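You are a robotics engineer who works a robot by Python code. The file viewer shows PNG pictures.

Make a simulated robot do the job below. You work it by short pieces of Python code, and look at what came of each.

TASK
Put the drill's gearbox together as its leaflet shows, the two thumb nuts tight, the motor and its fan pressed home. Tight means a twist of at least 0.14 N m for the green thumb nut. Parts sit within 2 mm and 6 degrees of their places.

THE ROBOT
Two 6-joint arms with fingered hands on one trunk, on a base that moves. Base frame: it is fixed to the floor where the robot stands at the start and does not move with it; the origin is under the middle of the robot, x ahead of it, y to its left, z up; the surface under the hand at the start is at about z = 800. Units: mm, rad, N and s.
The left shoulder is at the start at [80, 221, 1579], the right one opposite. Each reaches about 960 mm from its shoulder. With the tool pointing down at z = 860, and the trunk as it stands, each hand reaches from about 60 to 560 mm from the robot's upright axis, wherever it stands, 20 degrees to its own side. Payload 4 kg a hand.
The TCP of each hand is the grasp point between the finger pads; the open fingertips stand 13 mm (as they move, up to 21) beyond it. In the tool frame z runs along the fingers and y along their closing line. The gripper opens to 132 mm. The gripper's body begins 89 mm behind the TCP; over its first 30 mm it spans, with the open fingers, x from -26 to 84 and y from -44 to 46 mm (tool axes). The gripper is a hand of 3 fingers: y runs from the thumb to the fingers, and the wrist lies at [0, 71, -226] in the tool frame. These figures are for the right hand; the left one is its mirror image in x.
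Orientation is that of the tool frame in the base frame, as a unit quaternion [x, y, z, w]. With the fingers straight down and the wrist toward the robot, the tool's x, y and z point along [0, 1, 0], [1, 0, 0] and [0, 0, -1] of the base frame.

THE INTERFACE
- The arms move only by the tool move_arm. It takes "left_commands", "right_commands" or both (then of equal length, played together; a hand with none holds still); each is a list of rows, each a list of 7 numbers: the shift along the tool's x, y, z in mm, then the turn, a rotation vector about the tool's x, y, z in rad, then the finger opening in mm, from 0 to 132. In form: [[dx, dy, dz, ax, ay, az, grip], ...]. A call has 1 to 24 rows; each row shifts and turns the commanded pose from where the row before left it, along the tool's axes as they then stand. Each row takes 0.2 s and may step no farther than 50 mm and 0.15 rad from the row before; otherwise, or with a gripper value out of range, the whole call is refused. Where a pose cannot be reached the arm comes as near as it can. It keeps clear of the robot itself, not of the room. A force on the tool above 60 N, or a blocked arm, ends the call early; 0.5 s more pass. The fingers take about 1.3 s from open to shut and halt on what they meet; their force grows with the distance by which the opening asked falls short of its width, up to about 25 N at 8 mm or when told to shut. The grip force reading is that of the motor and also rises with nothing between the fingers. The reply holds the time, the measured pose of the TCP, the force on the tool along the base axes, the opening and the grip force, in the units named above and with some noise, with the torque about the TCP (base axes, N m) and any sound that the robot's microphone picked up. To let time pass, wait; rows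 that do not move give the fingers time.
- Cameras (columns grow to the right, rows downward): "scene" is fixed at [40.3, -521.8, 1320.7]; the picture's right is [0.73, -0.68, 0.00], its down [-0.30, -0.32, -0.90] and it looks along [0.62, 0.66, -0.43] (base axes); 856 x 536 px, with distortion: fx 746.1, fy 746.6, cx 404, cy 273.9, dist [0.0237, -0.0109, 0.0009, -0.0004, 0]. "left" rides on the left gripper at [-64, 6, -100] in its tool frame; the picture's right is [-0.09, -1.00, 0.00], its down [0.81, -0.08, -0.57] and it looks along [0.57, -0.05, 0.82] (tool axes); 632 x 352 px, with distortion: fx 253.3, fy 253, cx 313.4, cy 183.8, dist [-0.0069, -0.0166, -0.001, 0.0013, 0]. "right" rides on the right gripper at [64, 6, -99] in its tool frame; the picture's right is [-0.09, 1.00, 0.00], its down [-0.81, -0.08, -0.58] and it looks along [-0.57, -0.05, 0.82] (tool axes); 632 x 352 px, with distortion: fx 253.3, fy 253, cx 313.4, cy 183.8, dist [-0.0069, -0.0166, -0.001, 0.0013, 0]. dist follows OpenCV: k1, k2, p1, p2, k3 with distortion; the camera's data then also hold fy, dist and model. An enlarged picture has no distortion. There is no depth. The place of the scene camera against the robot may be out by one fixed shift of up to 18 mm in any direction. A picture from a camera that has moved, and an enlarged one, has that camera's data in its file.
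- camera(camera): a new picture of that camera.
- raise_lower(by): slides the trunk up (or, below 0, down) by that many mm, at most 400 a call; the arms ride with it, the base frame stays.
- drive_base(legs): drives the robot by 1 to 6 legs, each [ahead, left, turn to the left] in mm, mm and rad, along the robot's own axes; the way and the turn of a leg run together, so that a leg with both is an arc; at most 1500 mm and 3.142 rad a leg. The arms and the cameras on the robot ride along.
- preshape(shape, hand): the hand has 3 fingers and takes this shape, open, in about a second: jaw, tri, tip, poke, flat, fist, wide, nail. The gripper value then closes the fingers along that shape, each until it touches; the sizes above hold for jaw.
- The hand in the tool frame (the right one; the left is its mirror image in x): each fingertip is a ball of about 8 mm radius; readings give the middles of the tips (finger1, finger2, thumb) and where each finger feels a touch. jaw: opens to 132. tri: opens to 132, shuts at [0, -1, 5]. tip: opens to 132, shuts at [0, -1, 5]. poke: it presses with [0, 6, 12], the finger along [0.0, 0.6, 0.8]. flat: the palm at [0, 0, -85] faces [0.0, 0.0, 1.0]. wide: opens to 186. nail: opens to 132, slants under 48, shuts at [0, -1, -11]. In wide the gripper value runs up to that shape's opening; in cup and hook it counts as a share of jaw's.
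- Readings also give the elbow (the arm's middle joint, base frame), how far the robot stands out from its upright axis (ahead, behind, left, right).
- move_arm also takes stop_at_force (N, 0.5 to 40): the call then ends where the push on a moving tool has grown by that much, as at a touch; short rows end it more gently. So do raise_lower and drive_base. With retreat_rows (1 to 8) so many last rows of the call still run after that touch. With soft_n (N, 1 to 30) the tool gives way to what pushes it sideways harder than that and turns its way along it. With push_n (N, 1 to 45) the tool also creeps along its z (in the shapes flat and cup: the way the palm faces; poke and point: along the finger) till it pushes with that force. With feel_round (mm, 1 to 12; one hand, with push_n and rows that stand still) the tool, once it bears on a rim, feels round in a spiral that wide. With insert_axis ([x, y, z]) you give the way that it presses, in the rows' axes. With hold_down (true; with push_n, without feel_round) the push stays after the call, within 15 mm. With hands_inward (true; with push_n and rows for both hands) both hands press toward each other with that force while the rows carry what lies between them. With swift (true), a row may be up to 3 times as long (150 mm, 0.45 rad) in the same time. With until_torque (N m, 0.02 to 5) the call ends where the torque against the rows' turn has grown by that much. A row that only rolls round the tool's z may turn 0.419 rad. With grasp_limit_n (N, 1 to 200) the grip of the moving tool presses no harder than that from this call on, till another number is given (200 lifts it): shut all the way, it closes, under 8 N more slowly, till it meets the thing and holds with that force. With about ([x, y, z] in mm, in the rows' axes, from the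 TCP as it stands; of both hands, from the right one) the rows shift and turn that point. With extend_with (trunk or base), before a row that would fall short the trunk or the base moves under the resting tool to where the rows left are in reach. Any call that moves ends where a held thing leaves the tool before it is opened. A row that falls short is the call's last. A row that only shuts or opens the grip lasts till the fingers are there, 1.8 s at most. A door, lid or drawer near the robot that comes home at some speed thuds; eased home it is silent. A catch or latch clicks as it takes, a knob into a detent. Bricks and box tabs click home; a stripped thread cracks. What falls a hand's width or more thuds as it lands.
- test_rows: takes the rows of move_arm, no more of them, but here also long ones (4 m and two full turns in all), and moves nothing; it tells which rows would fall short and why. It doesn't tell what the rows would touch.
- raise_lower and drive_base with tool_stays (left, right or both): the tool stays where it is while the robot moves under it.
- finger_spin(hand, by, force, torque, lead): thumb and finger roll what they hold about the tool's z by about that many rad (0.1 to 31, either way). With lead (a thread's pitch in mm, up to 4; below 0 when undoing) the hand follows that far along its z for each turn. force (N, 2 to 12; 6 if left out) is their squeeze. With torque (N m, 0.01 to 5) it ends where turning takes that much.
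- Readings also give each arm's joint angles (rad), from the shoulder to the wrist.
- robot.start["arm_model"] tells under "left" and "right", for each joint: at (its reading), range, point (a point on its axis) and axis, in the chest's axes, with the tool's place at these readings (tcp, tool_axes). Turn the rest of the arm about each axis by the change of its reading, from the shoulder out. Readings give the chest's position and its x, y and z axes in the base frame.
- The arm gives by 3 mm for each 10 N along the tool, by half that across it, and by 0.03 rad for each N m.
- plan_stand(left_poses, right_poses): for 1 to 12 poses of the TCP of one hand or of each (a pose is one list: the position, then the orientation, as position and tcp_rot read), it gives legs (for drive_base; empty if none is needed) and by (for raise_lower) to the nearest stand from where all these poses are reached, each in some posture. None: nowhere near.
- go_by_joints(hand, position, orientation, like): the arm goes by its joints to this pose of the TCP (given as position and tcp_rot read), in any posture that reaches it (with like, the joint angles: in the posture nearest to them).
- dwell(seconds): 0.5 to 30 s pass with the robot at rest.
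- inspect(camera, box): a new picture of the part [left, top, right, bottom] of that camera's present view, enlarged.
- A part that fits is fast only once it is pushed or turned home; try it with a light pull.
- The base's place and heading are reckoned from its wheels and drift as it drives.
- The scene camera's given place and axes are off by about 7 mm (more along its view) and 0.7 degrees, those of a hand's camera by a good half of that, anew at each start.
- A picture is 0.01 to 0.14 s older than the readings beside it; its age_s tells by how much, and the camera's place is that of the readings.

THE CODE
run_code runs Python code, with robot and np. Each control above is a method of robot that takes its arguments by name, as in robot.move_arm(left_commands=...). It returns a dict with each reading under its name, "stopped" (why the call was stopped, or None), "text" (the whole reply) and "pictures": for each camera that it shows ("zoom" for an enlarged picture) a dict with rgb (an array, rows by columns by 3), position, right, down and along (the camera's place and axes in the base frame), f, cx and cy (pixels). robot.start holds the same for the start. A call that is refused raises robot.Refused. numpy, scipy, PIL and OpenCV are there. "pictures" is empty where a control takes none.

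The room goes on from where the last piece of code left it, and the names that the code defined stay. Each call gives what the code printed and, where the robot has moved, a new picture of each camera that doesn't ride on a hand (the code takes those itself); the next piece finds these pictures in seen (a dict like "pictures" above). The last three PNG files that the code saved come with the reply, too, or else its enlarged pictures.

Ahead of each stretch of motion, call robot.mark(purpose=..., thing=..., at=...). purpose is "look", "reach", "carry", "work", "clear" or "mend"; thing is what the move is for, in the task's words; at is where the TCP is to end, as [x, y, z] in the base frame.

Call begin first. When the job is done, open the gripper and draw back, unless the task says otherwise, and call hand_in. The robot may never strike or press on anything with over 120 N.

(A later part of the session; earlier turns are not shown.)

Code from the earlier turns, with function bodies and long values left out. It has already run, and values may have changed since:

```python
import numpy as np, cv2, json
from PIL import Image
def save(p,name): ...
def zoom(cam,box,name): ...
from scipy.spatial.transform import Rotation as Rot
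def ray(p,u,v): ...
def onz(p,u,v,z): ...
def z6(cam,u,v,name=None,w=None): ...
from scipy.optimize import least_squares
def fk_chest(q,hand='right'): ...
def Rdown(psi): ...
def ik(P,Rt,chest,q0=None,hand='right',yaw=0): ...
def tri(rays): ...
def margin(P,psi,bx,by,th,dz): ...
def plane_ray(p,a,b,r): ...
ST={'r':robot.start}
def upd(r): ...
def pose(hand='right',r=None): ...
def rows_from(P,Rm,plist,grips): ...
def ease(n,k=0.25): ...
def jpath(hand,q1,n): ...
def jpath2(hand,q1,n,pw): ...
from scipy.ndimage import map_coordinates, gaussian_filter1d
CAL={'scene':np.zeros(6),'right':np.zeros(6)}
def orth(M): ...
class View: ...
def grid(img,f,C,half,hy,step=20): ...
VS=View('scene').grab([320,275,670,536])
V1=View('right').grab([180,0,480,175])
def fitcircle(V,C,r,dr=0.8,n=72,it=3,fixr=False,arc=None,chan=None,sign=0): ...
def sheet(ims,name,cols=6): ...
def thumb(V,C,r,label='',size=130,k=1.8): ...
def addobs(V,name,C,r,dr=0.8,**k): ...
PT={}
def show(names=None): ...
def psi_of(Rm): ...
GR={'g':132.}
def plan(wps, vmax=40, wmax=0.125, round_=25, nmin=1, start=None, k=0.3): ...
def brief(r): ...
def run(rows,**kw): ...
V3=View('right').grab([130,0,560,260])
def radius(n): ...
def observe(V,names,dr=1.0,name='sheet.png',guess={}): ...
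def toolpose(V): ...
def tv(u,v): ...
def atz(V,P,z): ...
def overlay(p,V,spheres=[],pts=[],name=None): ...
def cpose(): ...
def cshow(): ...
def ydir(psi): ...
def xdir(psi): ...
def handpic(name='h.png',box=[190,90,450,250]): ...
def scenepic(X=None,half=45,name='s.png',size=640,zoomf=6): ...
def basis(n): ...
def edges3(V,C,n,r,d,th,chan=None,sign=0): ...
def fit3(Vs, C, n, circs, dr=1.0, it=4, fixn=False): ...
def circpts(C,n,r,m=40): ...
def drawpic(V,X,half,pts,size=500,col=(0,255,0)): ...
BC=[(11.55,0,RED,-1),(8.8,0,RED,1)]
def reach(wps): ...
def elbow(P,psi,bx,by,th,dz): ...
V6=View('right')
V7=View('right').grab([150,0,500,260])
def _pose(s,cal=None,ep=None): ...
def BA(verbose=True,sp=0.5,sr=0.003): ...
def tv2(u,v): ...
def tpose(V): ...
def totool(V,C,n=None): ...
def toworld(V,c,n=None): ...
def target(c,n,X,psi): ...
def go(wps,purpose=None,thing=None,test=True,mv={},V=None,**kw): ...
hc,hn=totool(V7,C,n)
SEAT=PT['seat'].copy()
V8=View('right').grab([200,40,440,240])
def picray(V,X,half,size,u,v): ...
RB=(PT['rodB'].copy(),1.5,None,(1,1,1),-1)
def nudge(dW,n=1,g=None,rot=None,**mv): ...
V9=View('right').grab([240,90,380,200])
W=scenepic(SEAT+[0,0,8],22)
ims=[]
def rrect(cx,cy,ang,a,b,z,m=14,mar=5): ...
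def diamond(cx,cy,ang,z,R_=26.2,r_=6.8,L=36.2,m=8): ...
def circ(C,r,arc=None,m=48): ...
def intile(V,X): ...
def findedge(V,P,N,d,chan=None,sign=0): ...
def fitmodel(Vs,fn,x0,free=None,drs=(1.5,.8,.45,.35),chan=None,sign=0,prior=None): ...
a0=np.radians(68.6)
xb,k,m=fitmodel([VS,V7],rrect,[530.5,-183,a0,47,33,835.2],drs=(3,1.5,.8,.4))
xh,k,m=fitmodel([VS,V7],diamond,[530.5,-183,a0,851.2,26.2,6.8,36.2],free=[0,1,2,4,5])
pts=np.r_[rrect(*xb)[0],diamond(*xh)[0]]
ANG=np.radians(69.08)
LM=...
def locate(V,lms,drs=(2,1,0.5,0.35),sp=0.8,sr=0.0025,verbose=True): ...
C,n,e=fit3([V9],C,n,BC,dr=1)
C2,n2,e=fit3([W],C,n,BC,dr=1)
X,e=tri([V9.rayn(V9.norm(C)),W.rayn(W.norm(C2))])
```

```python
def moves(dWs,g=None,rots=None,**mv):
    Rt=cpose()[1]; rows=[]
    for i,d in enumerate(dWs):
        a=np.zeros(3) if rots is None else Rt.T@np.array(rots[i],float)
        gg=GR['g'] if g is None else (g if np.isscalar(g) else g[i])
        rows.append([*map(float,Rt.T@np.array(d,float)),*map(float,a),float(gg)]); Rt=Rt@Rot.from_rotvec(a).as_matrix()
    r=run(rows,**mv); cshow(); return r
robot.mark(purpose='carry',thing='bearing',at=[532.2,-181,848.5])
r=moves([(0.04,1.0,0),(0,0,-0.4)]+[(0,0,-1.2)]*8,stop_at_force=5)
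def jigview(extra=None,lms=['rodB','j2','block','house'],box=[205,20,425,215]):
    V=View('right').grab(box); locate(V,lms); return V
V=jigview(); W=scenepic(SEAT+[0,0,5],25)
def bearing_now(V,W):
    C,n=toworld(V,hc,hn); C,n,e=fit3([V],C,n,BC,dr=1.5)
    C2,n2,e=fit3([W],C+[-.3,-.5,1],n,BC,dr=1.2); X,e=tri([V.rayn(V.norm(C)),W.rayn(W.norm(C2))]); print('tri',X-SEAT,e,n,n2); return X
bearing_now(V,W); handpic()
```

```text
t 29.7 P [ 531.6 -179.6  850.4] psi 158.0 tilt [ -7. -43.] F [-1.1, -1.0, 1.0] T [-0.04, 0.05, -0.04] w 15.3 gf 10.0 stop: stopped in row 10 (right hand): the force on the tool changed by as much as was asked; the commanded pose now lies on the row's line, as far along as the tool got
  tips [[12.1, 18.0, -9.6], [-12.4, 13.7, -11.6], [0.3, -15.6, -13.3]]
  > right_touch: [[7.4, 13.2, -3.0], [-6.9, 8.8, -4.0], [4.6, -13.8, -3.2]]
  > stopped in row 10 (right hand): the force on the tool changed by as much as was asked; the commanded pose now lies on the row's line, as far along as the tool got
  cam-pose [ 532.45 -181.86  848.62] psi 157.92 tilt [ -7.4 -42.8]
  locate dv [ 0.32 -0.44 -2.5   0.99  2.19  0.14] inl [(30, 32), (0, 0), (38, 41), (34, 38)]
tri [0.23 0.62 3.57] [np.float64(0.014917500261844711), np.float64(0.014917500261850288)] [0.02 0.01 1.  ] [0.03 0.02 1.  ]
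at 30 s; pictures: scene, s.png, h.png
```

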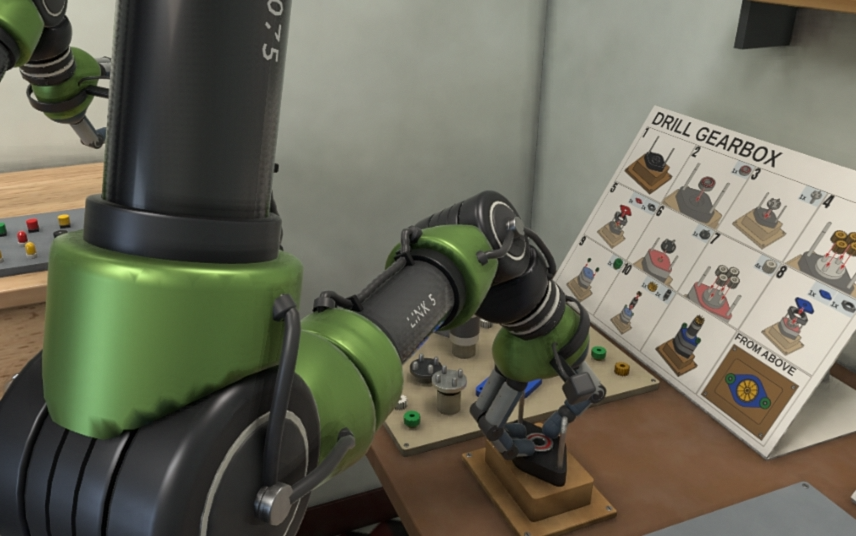

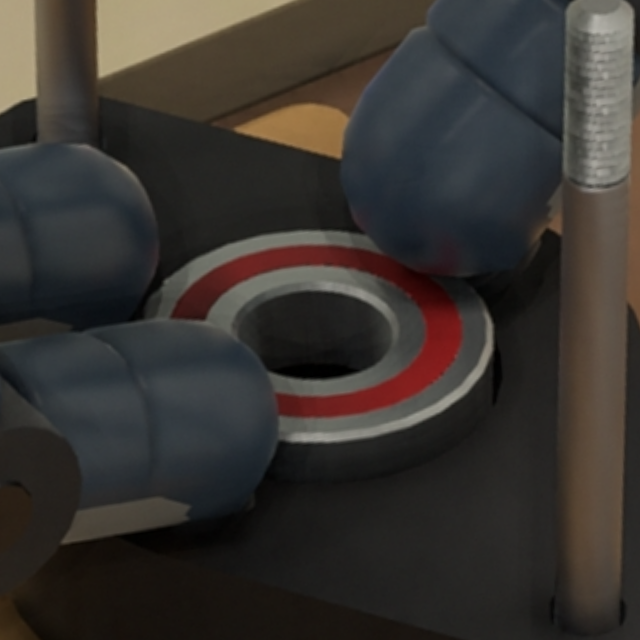

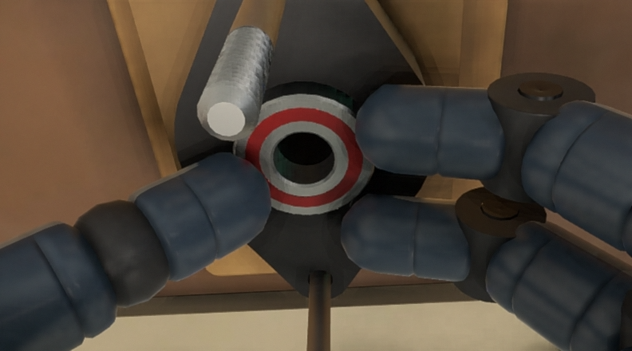

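```python
robot.mark(purpose='clear',thing='bearing',at=[532.2,-181,856])
r=moves([(0,0,0),(0,0,2),(0,0,4)],g=[26,26,26])
V=jigview(); W=scenepic(SEAT+[0,0,5],25)
def circ_now(V,W,C,circs,n=(0,0,1.),dr=1.5):
    C1,n1,e=fit3([V],C,n,circs,dr=dr); C2,n2,e=fit3([W],C,n,circs,dr=dr); X,e=tri([V.rayn(V.norm(C1)),W.rayn(W.norm(C2))]); print('tri',X-SEAT,np.round(e,2),n1,n2); return X
circ_now(V,W,SEAT+[0,0,2.6],BC); handpic()
```

```text
t 31.5 P [ 532.9 -180.2  855.1] psi 158.0 tilt [ -7. -43.] F [1.1, 0.1, 0.0] T [-0.03, 0.01, 0.01] w 26.7 gf 0.2 stop: None
  tips [[11.7, 21.9, -10.7], [-12.1, 21.0, -10.9], [-0.5, -21.6, -13.0]]
  cam-pose [ 533.33 -179.62  854.38] psi 157.98 tilt [ -7.3 -44.2]
  locate dv [-0.19 -0.89 -2.23  0.89  0.38 -0.45] inl [(32, 32), (0, 0), (44, 48), (41, 42)]
tri [ 0.54 -0.02  2.03] [0.01 0.01] [-0. -0.  1.] [0. 0. 1.]
at 31 s; pictures: scene, s.png, h.png
```

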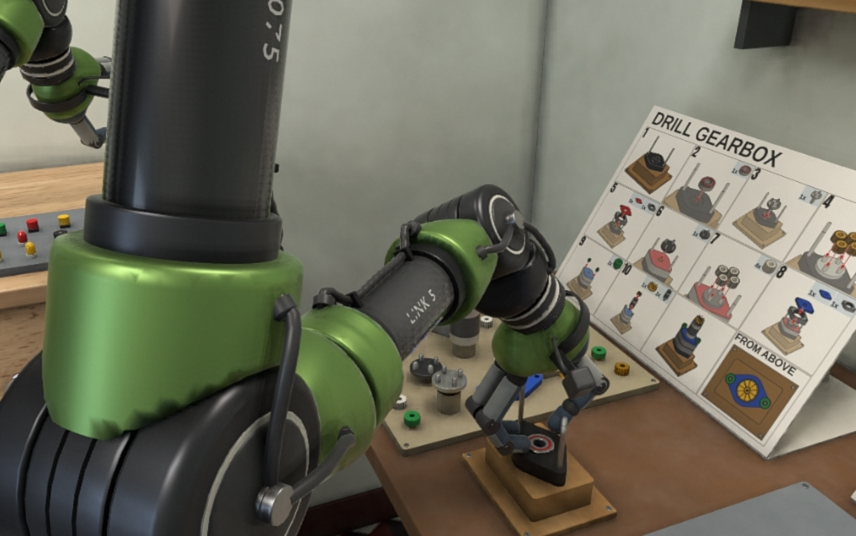

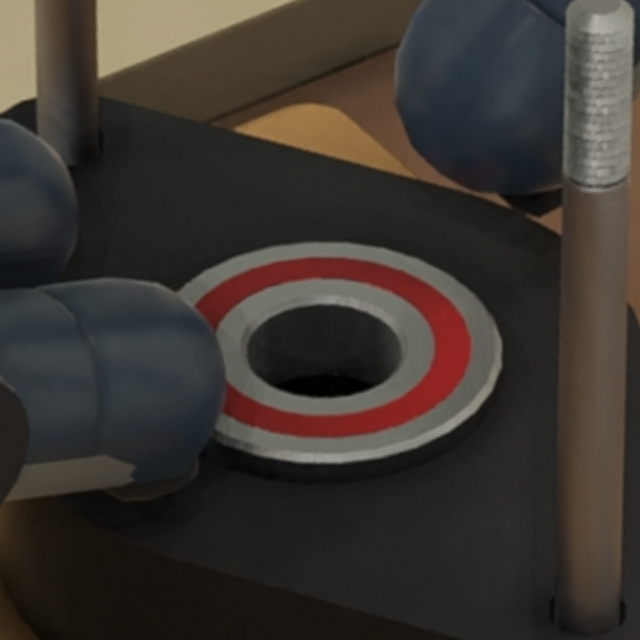

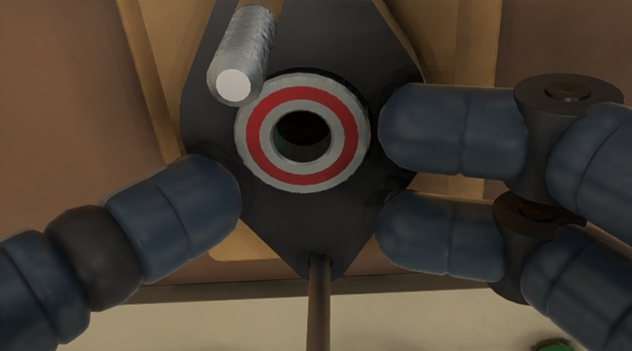

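```python
BEAR=SEAT+[0.54,-0.02,2.03]
sheet([drawpic(VS,(555,-20,830),50,[],600),drawpic(V7,(555,-20,830),50,[],600)],'sheet.png')
sheet([grid(*V.top((562,-15,845),55,0.2,55),(562,-15,845),55,55,10) for V in (VS,V7)],'sheet2.png')
```

```text
at 31 s; pictures: sheet.png, sheet2.png
```

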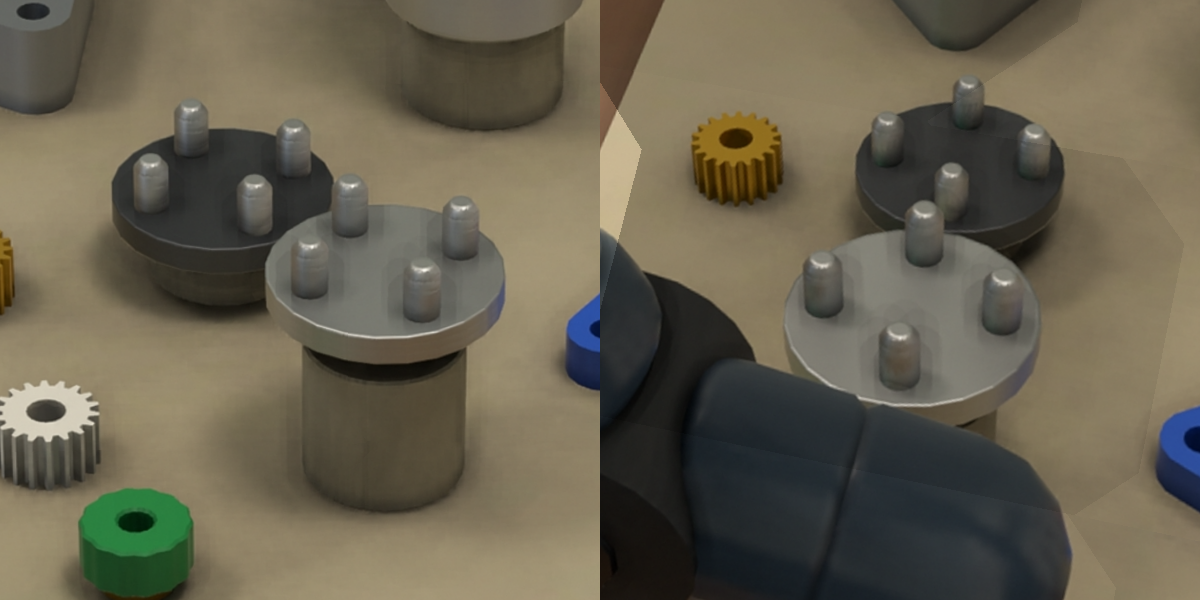

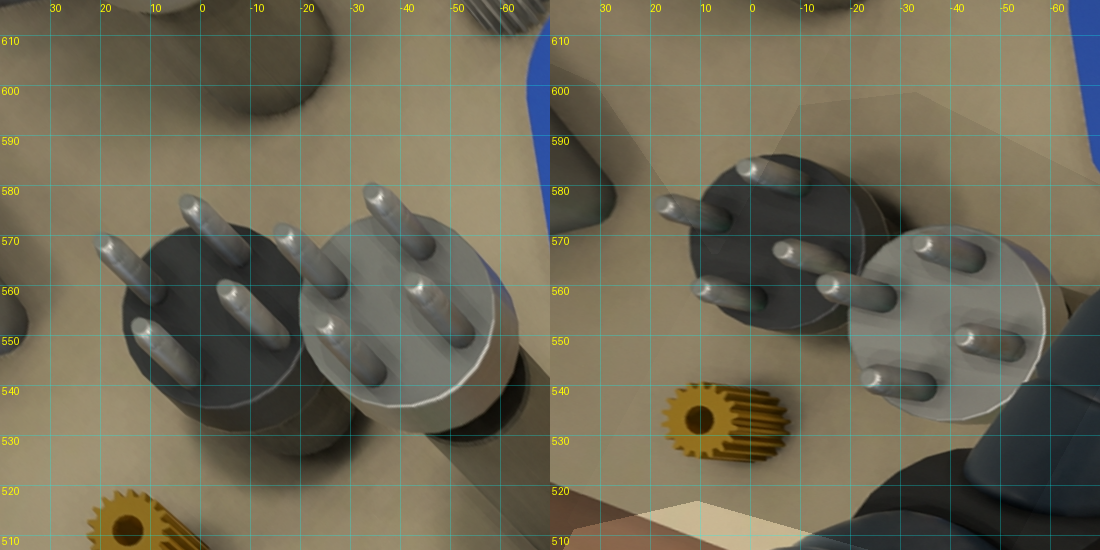

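```python
def tri2(X,half,size,a,b,Va=None,Vb=None):
    Va=Va or VS; Vb=Vb or V7
    return tri([picray(Va,X,half,size,*a),picray(Vb,X,half,size,b[0]-size,b[1])])
X=(555,-20,830)
for a,b in [((351,179),(924,205)),((461,201),(1002,274)),((422,262),(899,328)),((310,240),(823,256)),((191,104),(968,79)),((294,123),(1035,128)),((254,179),(952,167)),((150,158),(887,116))]:
    print(tri2(X,50,600,a,b))
def disc(cx,cy,z,r): return circ((cx,cy,z),r,m=72)
g0=tri2(X,50,600,(385,271),(912,318))[0]; b0=tri2(X,50,600,(222,189),(960,168))[0]; print(g0,b0)
xg,k,m=fitmodel([VS,V7],disc,[*g0,19.5],drs=(1,.6,.4)); print(xg,k,m)
xk,k,m=fitmodel([VS,V7],disc,[*b0,19.5],drs=(1,.6,.4)); print(xk,k,m)
pts=[disc(*xg)[0],disc(*xk)[0],disc(xg[0],xg[1],xg[2]-4,xg[3])[0],disc(xg[0],xg[1],809,13.2)[0],disc(xg[0],xg[1],835,13.2)[0],disc(xk[0],xk[1],809,13.2)[0]]
sheet([drawpic(V,X,50,np.concatenate(pts),600) for V in (VS,V7)],'sheet.png')
```

```text
(array([556.55, -30.09, 858.03]), [np.float64(0.23853401874366087), np.float64(0.23853401874377902)])
(array([564.06, -47.67, 858.04]), [np.float64(0.039473054926956797), np.float64(0.03947305492707137)])
(array([546.91, -55.17, 857.81]), [np.float64(0.012787762920213998), np.float64(0.01278776292018132)])
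(array([539.39, -37.53, 857.55]), [np.float64(0.12903627588858846), np.float64(0.1290362758885978)])
(array([579.74,  30.77, 835.35]), [np.float64(0.11218646377101708), np.float64(0.11218646377096922)])
(array([587.82,  13.46, 835.37]), [np.float64(0.07722042319549755), np.float64(0.07722042319570666)])
(array([570.46,   6.05, 835.15]), [np.float64(0.0914496026785575), np.float64(0.09144960267865801)])
(array([562.54,  23.34, 835.19]), [np.float64(0.018932605821005907), np.float64(0.018932605820879602)])
[551.7  -42.79 847.72] [575.35  18.63 824.76]
[551.82 -42.37 847.99  19.47] 72 144
[575.11  18.39 825.47  19.4 ] 78 144
at 31 s; pictures: sheet.png
```

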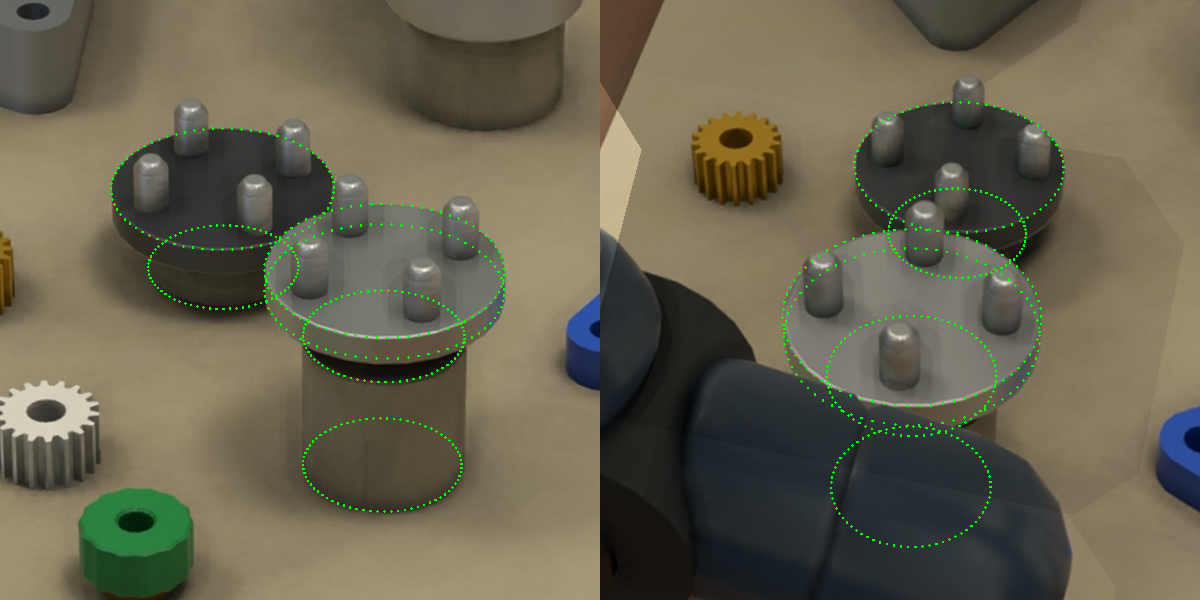

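```python
GC=np.array([551.8,-42.5,848.0]); KC=np.array([575.1,18.4,825.3])
def rim_offset(R_,pen=0.7):
    d=R_+8-pen; return (d-np.sqrt(d*d-144))/2
T=GC-rim_offset(19.5)*ydir(159)
r=go([((533,-181,928),159,26),((T[0],T[1],915),159,40)],'reach','grey carrier',vmax=35,round_=22)
r=upd(robot.preshape(shape='jaw',hand='right')); GR['g']=132
r=go([((T[0],T[1],872),159,52)],'reach','grey carrier',vmax=12,nmin=6)
V=View('right').grab([215,70,420,235]); W=scenepic(GC+[0,0,10],45)
Pt,Rt=tpose(V); tips=np.array(ST['r']['right_fingertips'])
p=handpic(); overlay(p,V,[(Pt+Rt@t,8) for t in tips],name='h.png')
p=zoom('scene',[380,315,520,405],'s.png'); overlay(p,W,[(Pt+Rt@t,8) for t in tips],name='s.png')
```

```text
t 33.6 P [551.8 -44.9 916.8] psi 158.9 tilt [-3. -2.] F [0.3, 0.9, -0.1] T [0.01, -0.01, 0.0] w 38.9 gf 0.0 stop: None
  tips [[12.3, 28.8, -11.6], [-11.5, 28.2, -11.1], [0.3, -28.7, -12.4]]
  cam-pose [554.61 -45.82 915.23] psi 158.93 tilt [-3.9 -1.8]
t 36.3 P [552.7 -41.5 872.7] psi 158.9 tilt [-1. -3.] F [-0.3, 0.5, -0.3] T [0.02, -0.01, 0.0] w 52.8 gf 0.1 stop: None
  tips [[12.9, 35.7, 6.0], [-12.2, 34.3, 5.7], [0.0, -35.7, 4.9]]
  cam-pose [553.18 -41.62 871.46] psi 158.87 tilt [-1.6 -1.9]
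at 36 s; pictures: scene, h.png, s.png
```

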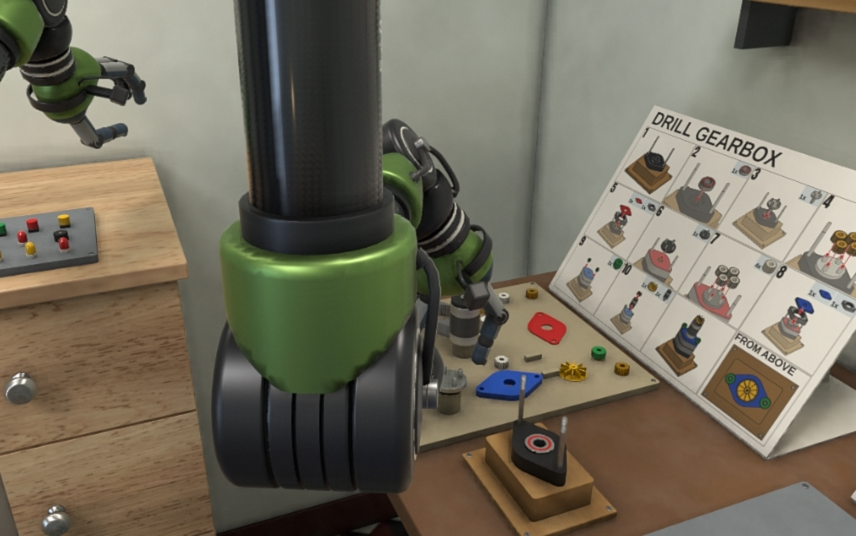

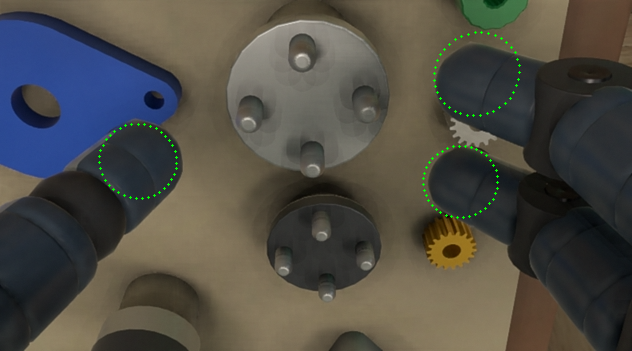

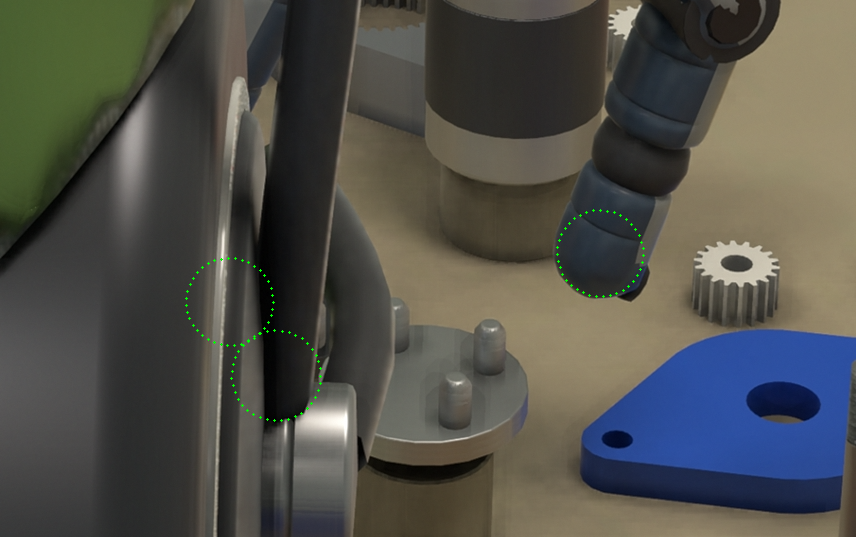

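```python
GONE={'bear'}
TRAYN=['b1','b2','b3','b4','w1','w2','w3','w4','nut1','nut2','redA','redB','redC','r1A','r1B','r2A','r2B','blA','blB','blC','s1','s2','s3','s4','mot','fan']
RR={n:radius(n) for n in TRAYN}
def occluded(V,X):
    # rough: is the sight line within 13 mm of a finger chain?
    Pt,Rt=tpose(V); o=V.pose()[0]; d=(X-o)/np.linalg.norm(X-o)
    for t in np.array(V.read['right_fingertips']):
        sg=np.sign(t[1]); chain=[t,t+[0,sg*25,-30],t*[1,0,0]+[0,sg*(abs(t[1])*0.5+40),-45],t*[1,0,0]+[0,sg*35,-90]]
        for a,b in zip(chain[:-1],chain[1:]):
            for s_ in np.linspace(0,1,6):
                Y=Pt+Rt@(a+(b-a)*s_)
                if np.linalg.norm(np.cross(Y-o,d))<12: return True
    return False
def trayview(box=None,nmax=6,extra=[],skip=()):
    V=View('right')
    if box: V.grab(box)
    c=[]
    for n in TRAYN:
        if n in GONE or n in skip: continue
        q=V.px(PT[n])[0]; o,R_=V.pose()
        if (PT[n]-o)@R_[:,2]>20 and np.abs(V.norm(PT[n])).max()<1.3 and 12<q[0]<620 and 12<q[1]<340 and not occluded(V,PT[n]): c.append((np.linalg.norm(PT[n]-o),n))
    names=[n for d,n in sorted(c)[:nmax]]
    for n in names:
        if not intile(V,circ(PT[n],RR[n]+2,m=8)[0]).all(): V.grab3(PT[n],RR[n]+2)
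    print('  lm',names); locate(V,[circ(PT[n],RR[n],m=32)+(None,0) for n in names]+extra,drs=(2.2,1.2,0.6,0.35))
    EST[:]=tpose(V); print('  true',EST[0],'psi %.2f'%psi_of(EST[1])); return V
EST=[None,None]
def run(rows,**kw):
    r=None
    for i in range(0,len(rows),24):
        r=upd(robot.move_arm(right_commands=rows[i:i+24],**kw)); GR['g']=rows[min(i+24,len(rows))-1][6]
        if r['stopped']: break
    brief(r); Pc,Rc=cshow(); Pr,_=pose()
    P,Rm=EST
    for w in rows: P=P+Rm@np.array(w[:3]); Rm=Rm@Rot.from_rotvec(w[3:6]).as_matrix()
    Pm=(Pc+Pr)/2
    if r['stopped'] or any(k in kw for k in ('push_n','soft_n','about')) or np.linalg.norm(Pm-P)>4: EST[:]=Pm,Rc
    else: EST[:]=0.65*P+0.35*Pm,Rc
    return r
def go(wps,purpose=None,thing=None,test=True,mv={},**kw):
    rows,out=plan(wps,start=tuple(EST),**kw)
    if test:
        t=robot.test_rows(right_commands=rows[:24])['text']
        if not t.startswith('every row'): print(t); raise RuntimeError('reach')
    if purpose: robot.mark(purpose=purpose,thing=thing,at=[float(x) for x in wps[-1][0]])
    return run(rows,**mv)
def moves(dWs,g=None,rots=None,**mv):
    Rt=EST[1]; rows=[]
    for i,d in enumerate(dWs):
        a=np.zeros(3) if rots is None else Rt.T@np.array(rots[i],float)
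        gg=GR['g'] if g is None else (g if np.isscalar(g) else g[i])
        rows.append([*map(float,Rt.T@np.array(d,float)),*map(float,a),float(gg)]); Rt=Rt@Rot.from_rotvec(a).as_matrix()
    return run(rows,**mv)
def jigview(lms=['rodB','j2','block','house'],box=[205,20,425,215]):
    V=View('right').grab(box); locate(V,lms); EST[:]=tpose(V); print('  true',EST[0],'psi %.2f'%psi_of(EST[1])); return V
V=trayview([260,85,360,175])
x,k,m=fitmodel([V],disc,[*GC,19.47],free=[0,1]); print(x,k,m)
Pt,Rt=tpose(V)
p=handpic(); overlay(p,V,[(Pt+Rt@np.array(t),8) for t in [(12,35,5),(-12,35,5),(0,-35.5,4)]],name='h.png')
```

```text
lm ['nut2', 's4', 'blA', 'blC', 'mot', 'b3']
  locate dv [ 0.15  0.4  -1.15 -0.19  0.87  0.57] inl [(20, 32), (7, 32), (24, 32), (32, 32), (13, 29), (32, 32)]
  true [553.78 -40.77 871.49] psi 158.94
[551.61 -42.08 848.    19.47] 23 72
at 36 s; pictures: h.png
```

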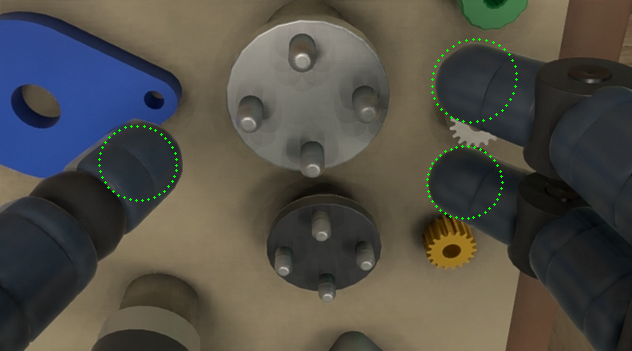

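```python
GC=np.array([551.7,-42.3,848.0]); T=GC-rim_offset(19.5)*ydir(159)
r=go([((T[0],T[1],850.6),159,46)],'reach','grey carrier',vmax=9)
r=moves([(0,0,0)],g=0,grasp_limit_n=12)
handpic()
V=trayview([245,95,385,215]); 
C,n,e=fit3([V],GC,(0,0,1.),[(19.47,0,None,0)],dr=1.2); print(C,n,e,totool(V,C,n))
```

```text
t 37.3 P [551.  -42.6 850.5] psi 159.0 tilt [-3. -2.] F [-0.7, 0.6, 0.0] T [-0.02, -0.02, -0.04] w 44.5 gf 0.0 stop: None
  tips [[12.2, 29.7, 5.5], [-11.6, 30.1, 5.1], [0.0, -32.3, 4.7]]
  cam-pose [551.74 -44.29 849.96] psi 158.94 tilt [-0.7 -0.2]
t 38.5 P [551.3 -42.8 850.4] psi 158.9 tilt [-1. -3.] F [0.1, -0.6, 0.2] T [0.0, -0.02, -0.02] w 32.4 gf 11.8 stop: None
  tips [[12.0, 24.2, 5.5], [-12.2, 24.0, 5.0], [0.0, -23.3, 3.4]]
  > right_mean force: [0.18, -0.05, -0.11]
  > right_touch: [[7.9, 18.5, 5.0], [-7.9, 18.7, 4.6], [-0.1, -17.4, 4.6]]
  cam-pose [552.09 -44.48 849.79] psi 158.93 tilt [-0.5 -0.7]
  lm ['nut2', 's4', 'blC', 'b3', 'blB', 'fan']
  locate dv [-0.41 -1.79 -1.53  0.56  0.81  1.16] inl [(21, 32), (4, 32), (32, 32), (32, 32), (29, 32), (25, 32)]
  true [552.4  -43.1  849.33] psi 158.95
[550.49 -41.59 847.89] [-0.05  0.03  1.  ] 0.019474584894255534 (array([-0.72,  2.33,  1.43]), array([-0.01,  0.06, -1.  ]))
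at 39 s; pictures: scene, h.png
```

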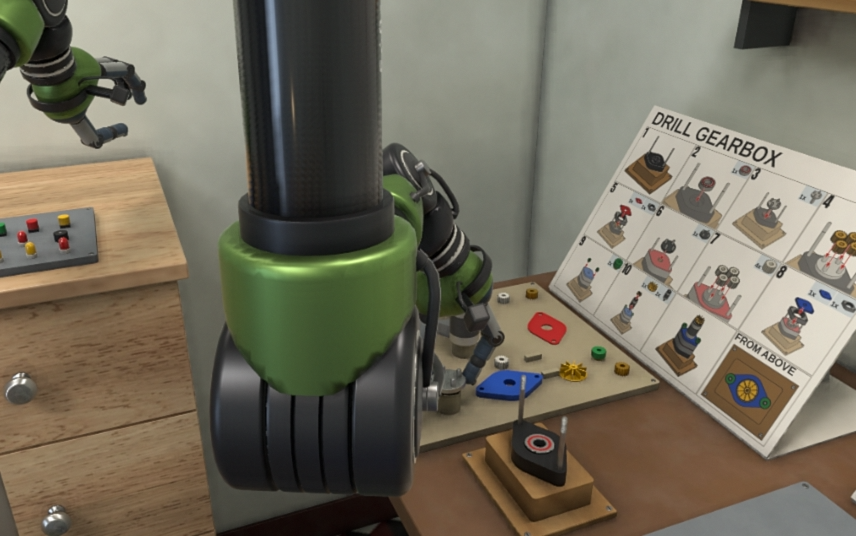

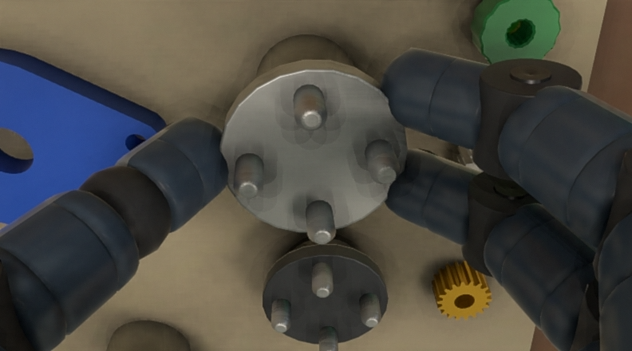

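```python
hc,hn=totool(V,C,n); P0=EST[0].copy()
Pg,Rg=target(hc,hn,BEAR+[0,0,39+8],159)
r=go([(P0+n*30,159,0),((550,-48,955),159,0),((Pg[0]+2,Pg[1]+8,962),Rg,0),(Pg+[0,0,35],Rg,0),(Pg,Rg,0)],'carry','grey carrier',vmax=24,round_=16,k=0.25)
V=jigview(); handpic(); W=scenepic(BEAR+[0,0,28],40)
```

```text
t 42.2 P [ 531.8 -184.9  900.4] psi 159.6 tilt [29. 59.] F [0.4, -0.2, -0.2] T [0.0, -0.01, 0.0] w 32.4 gf 12.3 stop: None
  tips [[12.0, 24.2, 5.5], [-12.2, 24.0, 5.0], [0.0, -23.3, 3.4]]
  > right_touch: [[8.4, 19.1, 5.1], [-8.0, 18.6, 5.5], [-0.2, -17.4, 3.9]]
  cam-pose [ 532.7  -186.64  901.5 ] psi 159.44 tilt [29.7 58.9]
  locate dv [-1.67  0.07 -1.86  1.71  0.69  0.9 ] inl [(32, 32), (0, 0), (49, 51), (36, 40)]
  true [ 531.7  -184.78  901.37] psi 159.53
at 42 s; pictures: scene, h.png, s.png
```

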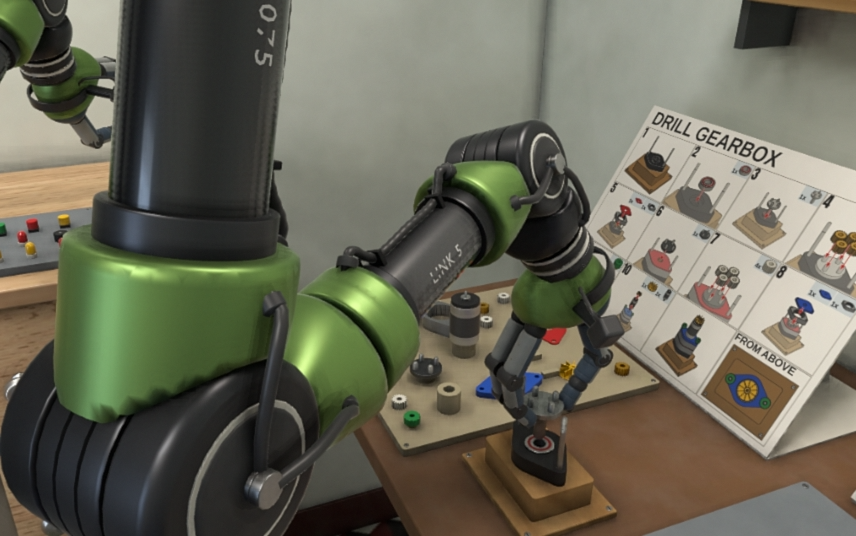

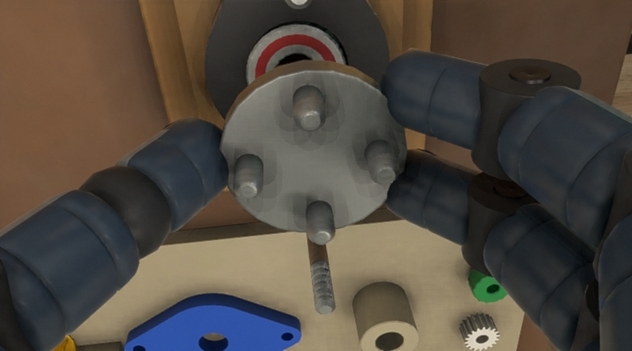

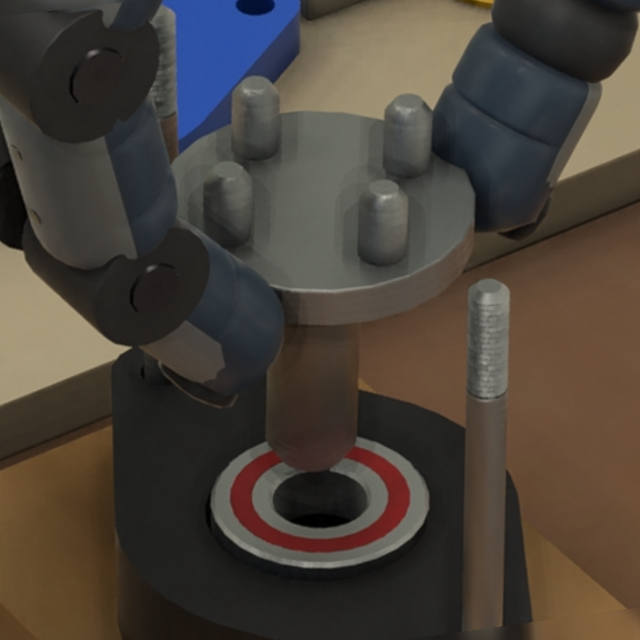

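```python
def fitrigid(Vs,sets,C,Rm,drs=(1.0,.6,.4,.3),silh=[],verbose=True):
    # sets: list of (P,N,chan,sign) in the part's frame, each edge lying in a plane across the part's z
    # silh: (view, centre xy in part, radius, z0, z1): sides of a cylinder
    C=np.array(C,float)
    for k,d in enumerate(drs):
        data=[]
        for V in Vs:
            for P,N,chan,sg in sets:
                E,w=findedge(V,C+P@Rm.T,N@Rm.T,d,chan,sg); data.append((V.pose()[0],E,w,P,N,np.tile([0,0,1.],(len(P),1))))
        for V,cxy,r_,z0,z1 in silh:
            o=Rm.T@(V.pose()[0]-C); t=o[:2]-cxy; t/=np.linalg.norm(t); s_=np.array([-t[1],t[0],0]); zs=np.linspace(z0,z1,12)
            P=np.concatenate([np.c_[np.tile(cxy,(12,1)),zs]+sg*r_*s_ for sg in (1,-1)]); N=np.concatenate([np.tile(sg*s_,(12,1)) for sg in (1,-1)])
            E,w=findedge(V,C+P@Rm.T,N@Rm.T,d); data.append((V.pose()[0],E,np.sqrt(w),P,N,np.tile([t[0],t[1],0],(24,1))))
        def f(x):
            R2=Rot.from_rotvec(x[3:]).as_matrix()@Rm; c=C+x[:3]; res=[]
            for o,E,w,P,N,M in data:
                o2=(o-c)@R2; D=(E-o)@R2; Q=o2+D*(((P-o2)*M).sum(1)/(D*M).sum(1))[:,None]; res.append(w*((Q-P)*N).sum(1))
            return np.concatenate(res+[x[:3]*0.003,x[3:]*0.05])
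        s=least_squares(f,np.zeros(6),loss='cauchy',f_scale=(0.25,0.15,0.08,0.06,0.06,0.06)[k],x_scale=[1,1,1,.03,.03,.03])
        C=C+s.x[:3]; Rm=Rot.from_rotvec(s.x[3:]).as_matrix()@Rm
    w=np.concatenate([d_[2] for d_ in data]); inl=(np.abs(s.fun[:-6])<0.12)&(w>0.4)
    if verbose: print('  fit',C-[SEAT[0],SEAT[1],0],'axis',np.round(Rm[:,2]*1000),'yaw %.1f'%np.degrees(np.arctan2(Rm[1,0],Rm[0,0])),'inl',inl.sum(),'/',len(w))
    return C,Rm
def Rz(deg): return Rot.from_euler('z',deg,degrees=True).as_matrix()
def partpts(sets,C,Rm): return np.concatenate([C+s[0]@Rm.T for s in sets])
PINS=[13.5*np.array([np.cos(a),np.sin(a)]) for a in np.radians([0,90,180,270])]
CARR=[circ((0,0,0),19.45,m=72)+(None,0)]+[circ((*p,10),1.55,m=12)+(None,0) for p in PINS]
C,n=toworld(V,hc,hn)
silh=[(W,np.zeros(2),5.85,-30,-18)]+[(X_,p,2.9,2,7) for p in PINS for X_ in (V,W)]
C,Rm=fitrigid([V,W],CARR,C,Rz(69.5),silh=silh,drs=(1.2,.8,.5,.35))
pts=np.r_[partpts(CARR,C,Rm),C+circ((0,0,-32),5.85)[0]@Rm.T,C+circ((0,0,-35),4.5)[0]@Rm.T]
sheet([drawpic(X_,C-[0,0,12],35,pts,600) for X_ in (V,W)],'sheet.png')
print('tip',C+Rm@[0,0,-35]-BEAR)
```

```text
fit [ -0.79  -0.52 900.53] axis [  14.  -17. 1000.] yaw 69.9 inl 258 / 456
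tip [-1.81  0.1  12.3 ]
at 42 s; pictures: sheet.png
```

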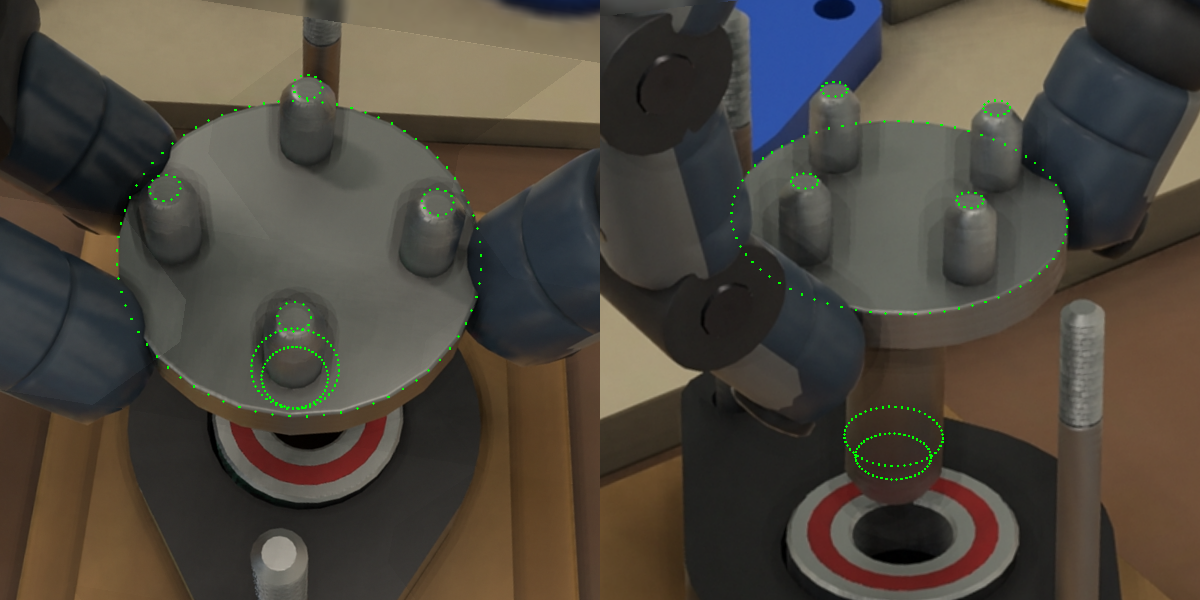

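```python
hc,hn=totool(V,C,Rm[:,2])
Pg,Rg=target(hc,hn,BEAR+[0,0,39+2.5],158.6)
r=go([(Pg,Rg,0)],'carry','grey carrier',vmax=3)
robot.mark(purpose='carry',thing='grey carrier',at=[float(Pg[0]),float(Pg[1]),861.])
r=moves([(0,0,-2)]*4+[(0,0,-4)]*6+[(0,0,-2)]*4,stop_at_force=5)
V=jigview(); handpic(); W=scenepic(BEAR+[0,0,12],40)
C,n=toworld(V,hc,hn); C,Rm=fitrigid([V,W],CARR,C,Rz(69.1),silh=[(X_,p,2.9,2,7) for p in PINS for X_ in (V,W)],drs=(1.2,.8,.5,.35))
```

```text
t 42.9 P [ 533.3 -182.8  896.1] psi 158.6 tilt [12. 40.] F [0.0, -0.1, -1.3] T [0.0, 0.01, 0.04] w 32.4 gf 11.7 stop: None
  tips [[12.0, 24.2, 5.5], [-12.2, 24.0, 5.0], [0.0, -23.3, 3.4]]
  > right_touch: [[8.3, 18.1, 5.2], [-7.7, 19.3, 5.4], [0.0, -17.7, 3.3]]
  cam-pose [ 533.46 -185.48  895.45] psi 158.53 tilt [11.5 41.9]
t 45.8 P [ 533.7 -185.4  865.9] psi 158.6 tilt [13. 41.] F [-2.6, 1.6, 1.0] T [0.04, 0.02, 0.0] w 32.5 gf 11.8 stop: stopped in row 12 (right hand): the force on the tool changed by as much as was asked; the commanded pose now lies on the row's line, as far along as the tool got
  tips [[12.2, 23.3, 4.9], [-12.2, 24.0, 5.0], [0.9, -24.3, 4.0]]
  > right_touch: [[8.0, 19.1, 5.4], [-9.5, 19.1, 6.1], [-1.4, -18.2, 3.7]]
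  > stopped in row 12 (right hand): the force on the tool changed by as much as was asked; the commanded pose now lies on the row's line, as far along as the tool got
  cam-pose [ 533.15 -186.44  865.17] psi 158.54 tilt [11.9 41.9]
  locate dv [-1.44  0.34 -0.93  0.51  0.69  0.84] inl [(31, 31), (7, 7), (52, 58), (41, 49)]
  true [ 533.2  -185.13  864.99] psi 158.60
  fit [  0.83  -0.62 864.09] axis [   1.  -19. 1000.] yaw 69.8 inl 228 / 432
at 46 s; pictures: scene, h.png, s.png
```

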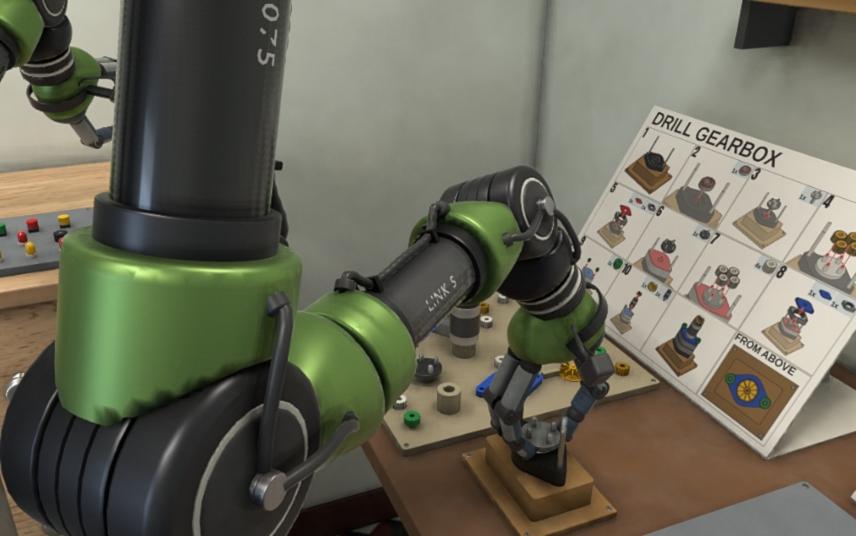

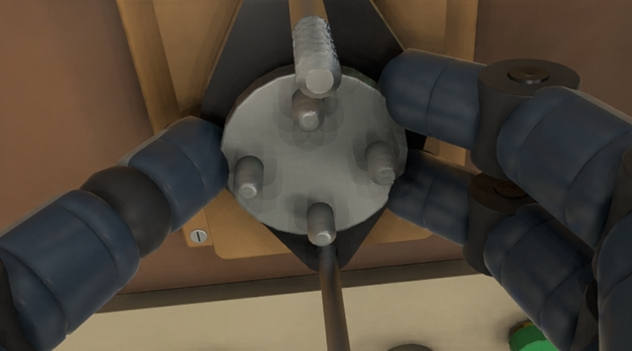

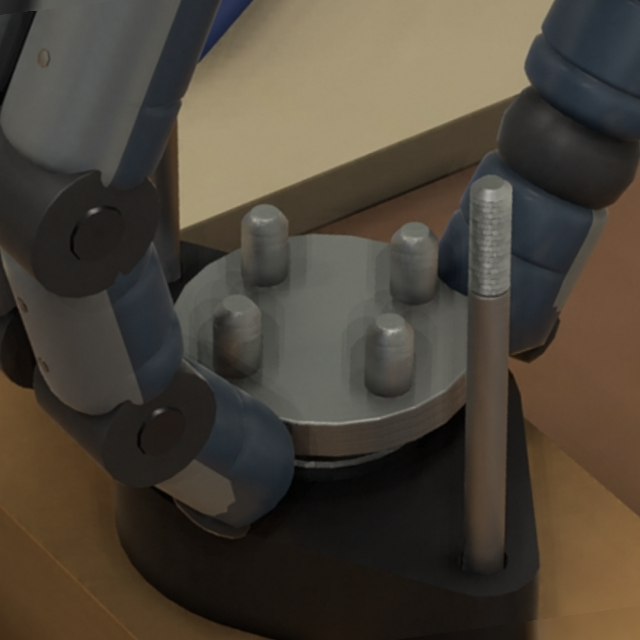

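```python
robot.mark(purpose='clear',thing='grey carrier',at=[533,-185,885])
r=moves([(0,0,0.3),(0,0,3),(0,0,8),(0,0,9)],g=[44,44,44,44])
V=jigview(); handpic(); W=scenepic(BEAR+[0,0,12],40)
C,Rm=fitrigid([V,W],CARR,BEAR+[0,0,5],Rz(69.5),silh=[(X_,p,2.9,2,7) for p in PINS for X_ in (V,W)],drs=(1.2,.8,.5,.35))
```

```text
t 47.8 P [ 534.4 -183.9  886.2] psi 158.6 tilt [12. 40.] F [0.4, -0.1, -0.1] T [0.01, 0.01, 0.02] w 44.4 gf 0.2 stop: None
  tips [[11.6, 31.1, 5.5], [-12.0, 29.4, 4.6], [-0.4, -31.2, 4.4]]
  cam-pose [ 535.   -184.46  885.18] psi 158.54 tilt [ 9.7 40.4]
  locate dv [-2.59  0.08 -0.76  0.88 -0.32 -0.24] inl [(32, 32), (0, 0), (63, 68), (53, 60)]
  true [ 534.16 -184.19  885.38] psi 158.58
  fit [  0.7   -0.21 858.16] axis [  -6.    1. 1000.] yaw 74.9 inl 219 / 432
at 48 s; pictures: scene, h.png, s.png
```

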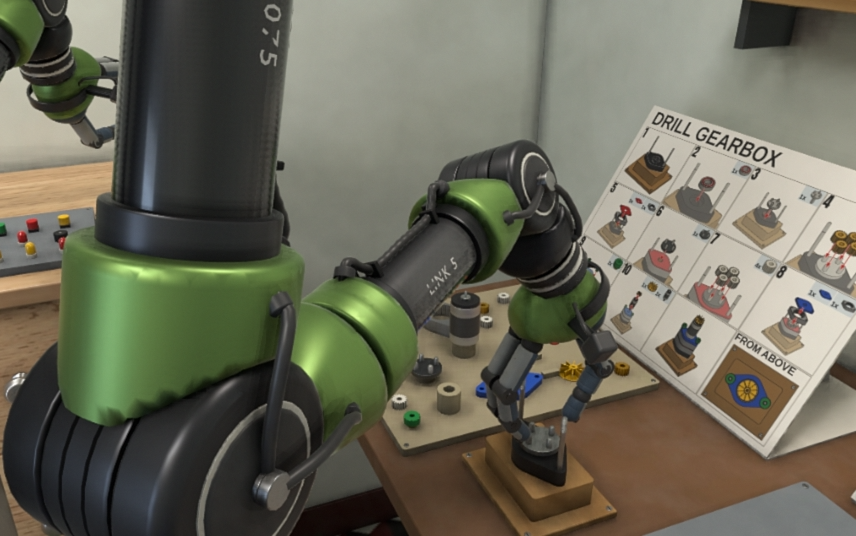

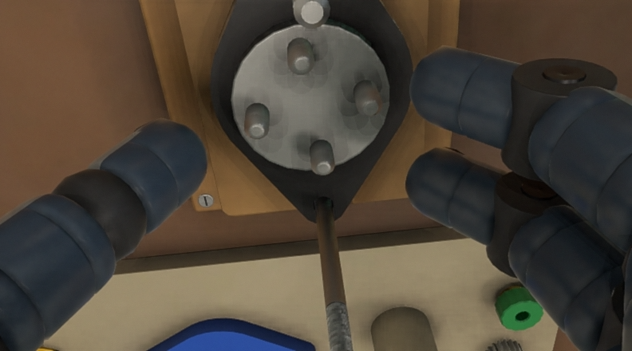

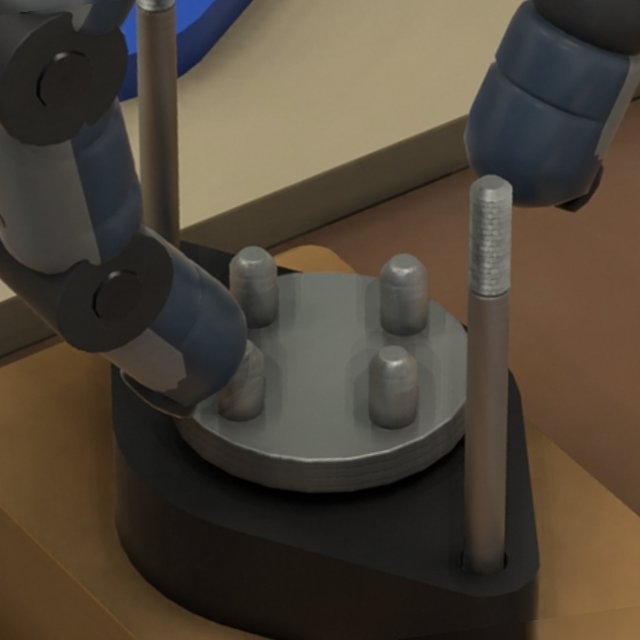

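```python
CAR1=(C.copy(),74.9)
def polar(V,C,rs,Rm=np.eye(3),m=720):
    th=np.linspace(0,2*np.pi,m,endpoint=False); X=C+np.stack([np.cos(th)[None]*rs[:,None],np.sin(th)[None]*rs[:,None],0*th[None]*rs[:,None]],-1)@Rm.T
    return V.sample(X),th
ims=[]
R1=(PT['r1A']+PT['r1B'])/2; R2=(PT['r2A']+PT['r2B'])/2
for n,Vx,C_,rs in [('w3',V3,PT['w3'],np.linspace(6,10,80)),('b4',V6,PT['b4'],np.linspace(6,10,80)),('r1',V1,R1,np.linspace(19,27,80)),('r2',V1,R2,np.linspace(19,27,80))]:
    I,th=polar(Vx,C_,rs,m=1080); ims.append(Image.fromarray(I.clip(0,255).astype(np.uint8)))
    g=I.mean(2)[35:50].mean(0) if n[0]!='r' else I.mean(2)[20:35].mean(0); F=np.fft.rfft(g-g.mean()); k=np.abs(F[10:70]).argmax()+10; print(n,k,np.degrees(-np.angle(F[k])/k))
for a,b in (('r1A','r1B'),('r2A','r2B'),('redA','redB'),('blA','blB')):
    d=PT[a]-PT[b]; print(a,np.degrees(np.arctan2(d[1],d[0])),np.linalg.norm(d))
sheet(ims,'sheet.png',1)
sheet([Image.fromarray(V1.top(R1,45,0.15)[0]),Image.fromarray(V3.top(PT['w3'],12,0.04)[0])],'sheet2.png')
```

```text
w3 18 6.1680899840743635
b4 18 1.29913148275909
r1 48 -0.0028791854251604345
r2 48 -0.8592796324962704
r1A 71.21576342966358 72.10009811900606
r2A 70.37859877411333 72.17770303404447
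redA 51.62751765499307 72.09308852851856
blA 157.31876598413496 72.11503352729751
at 48 s; pictures: sheet.png, sheet2.png
```

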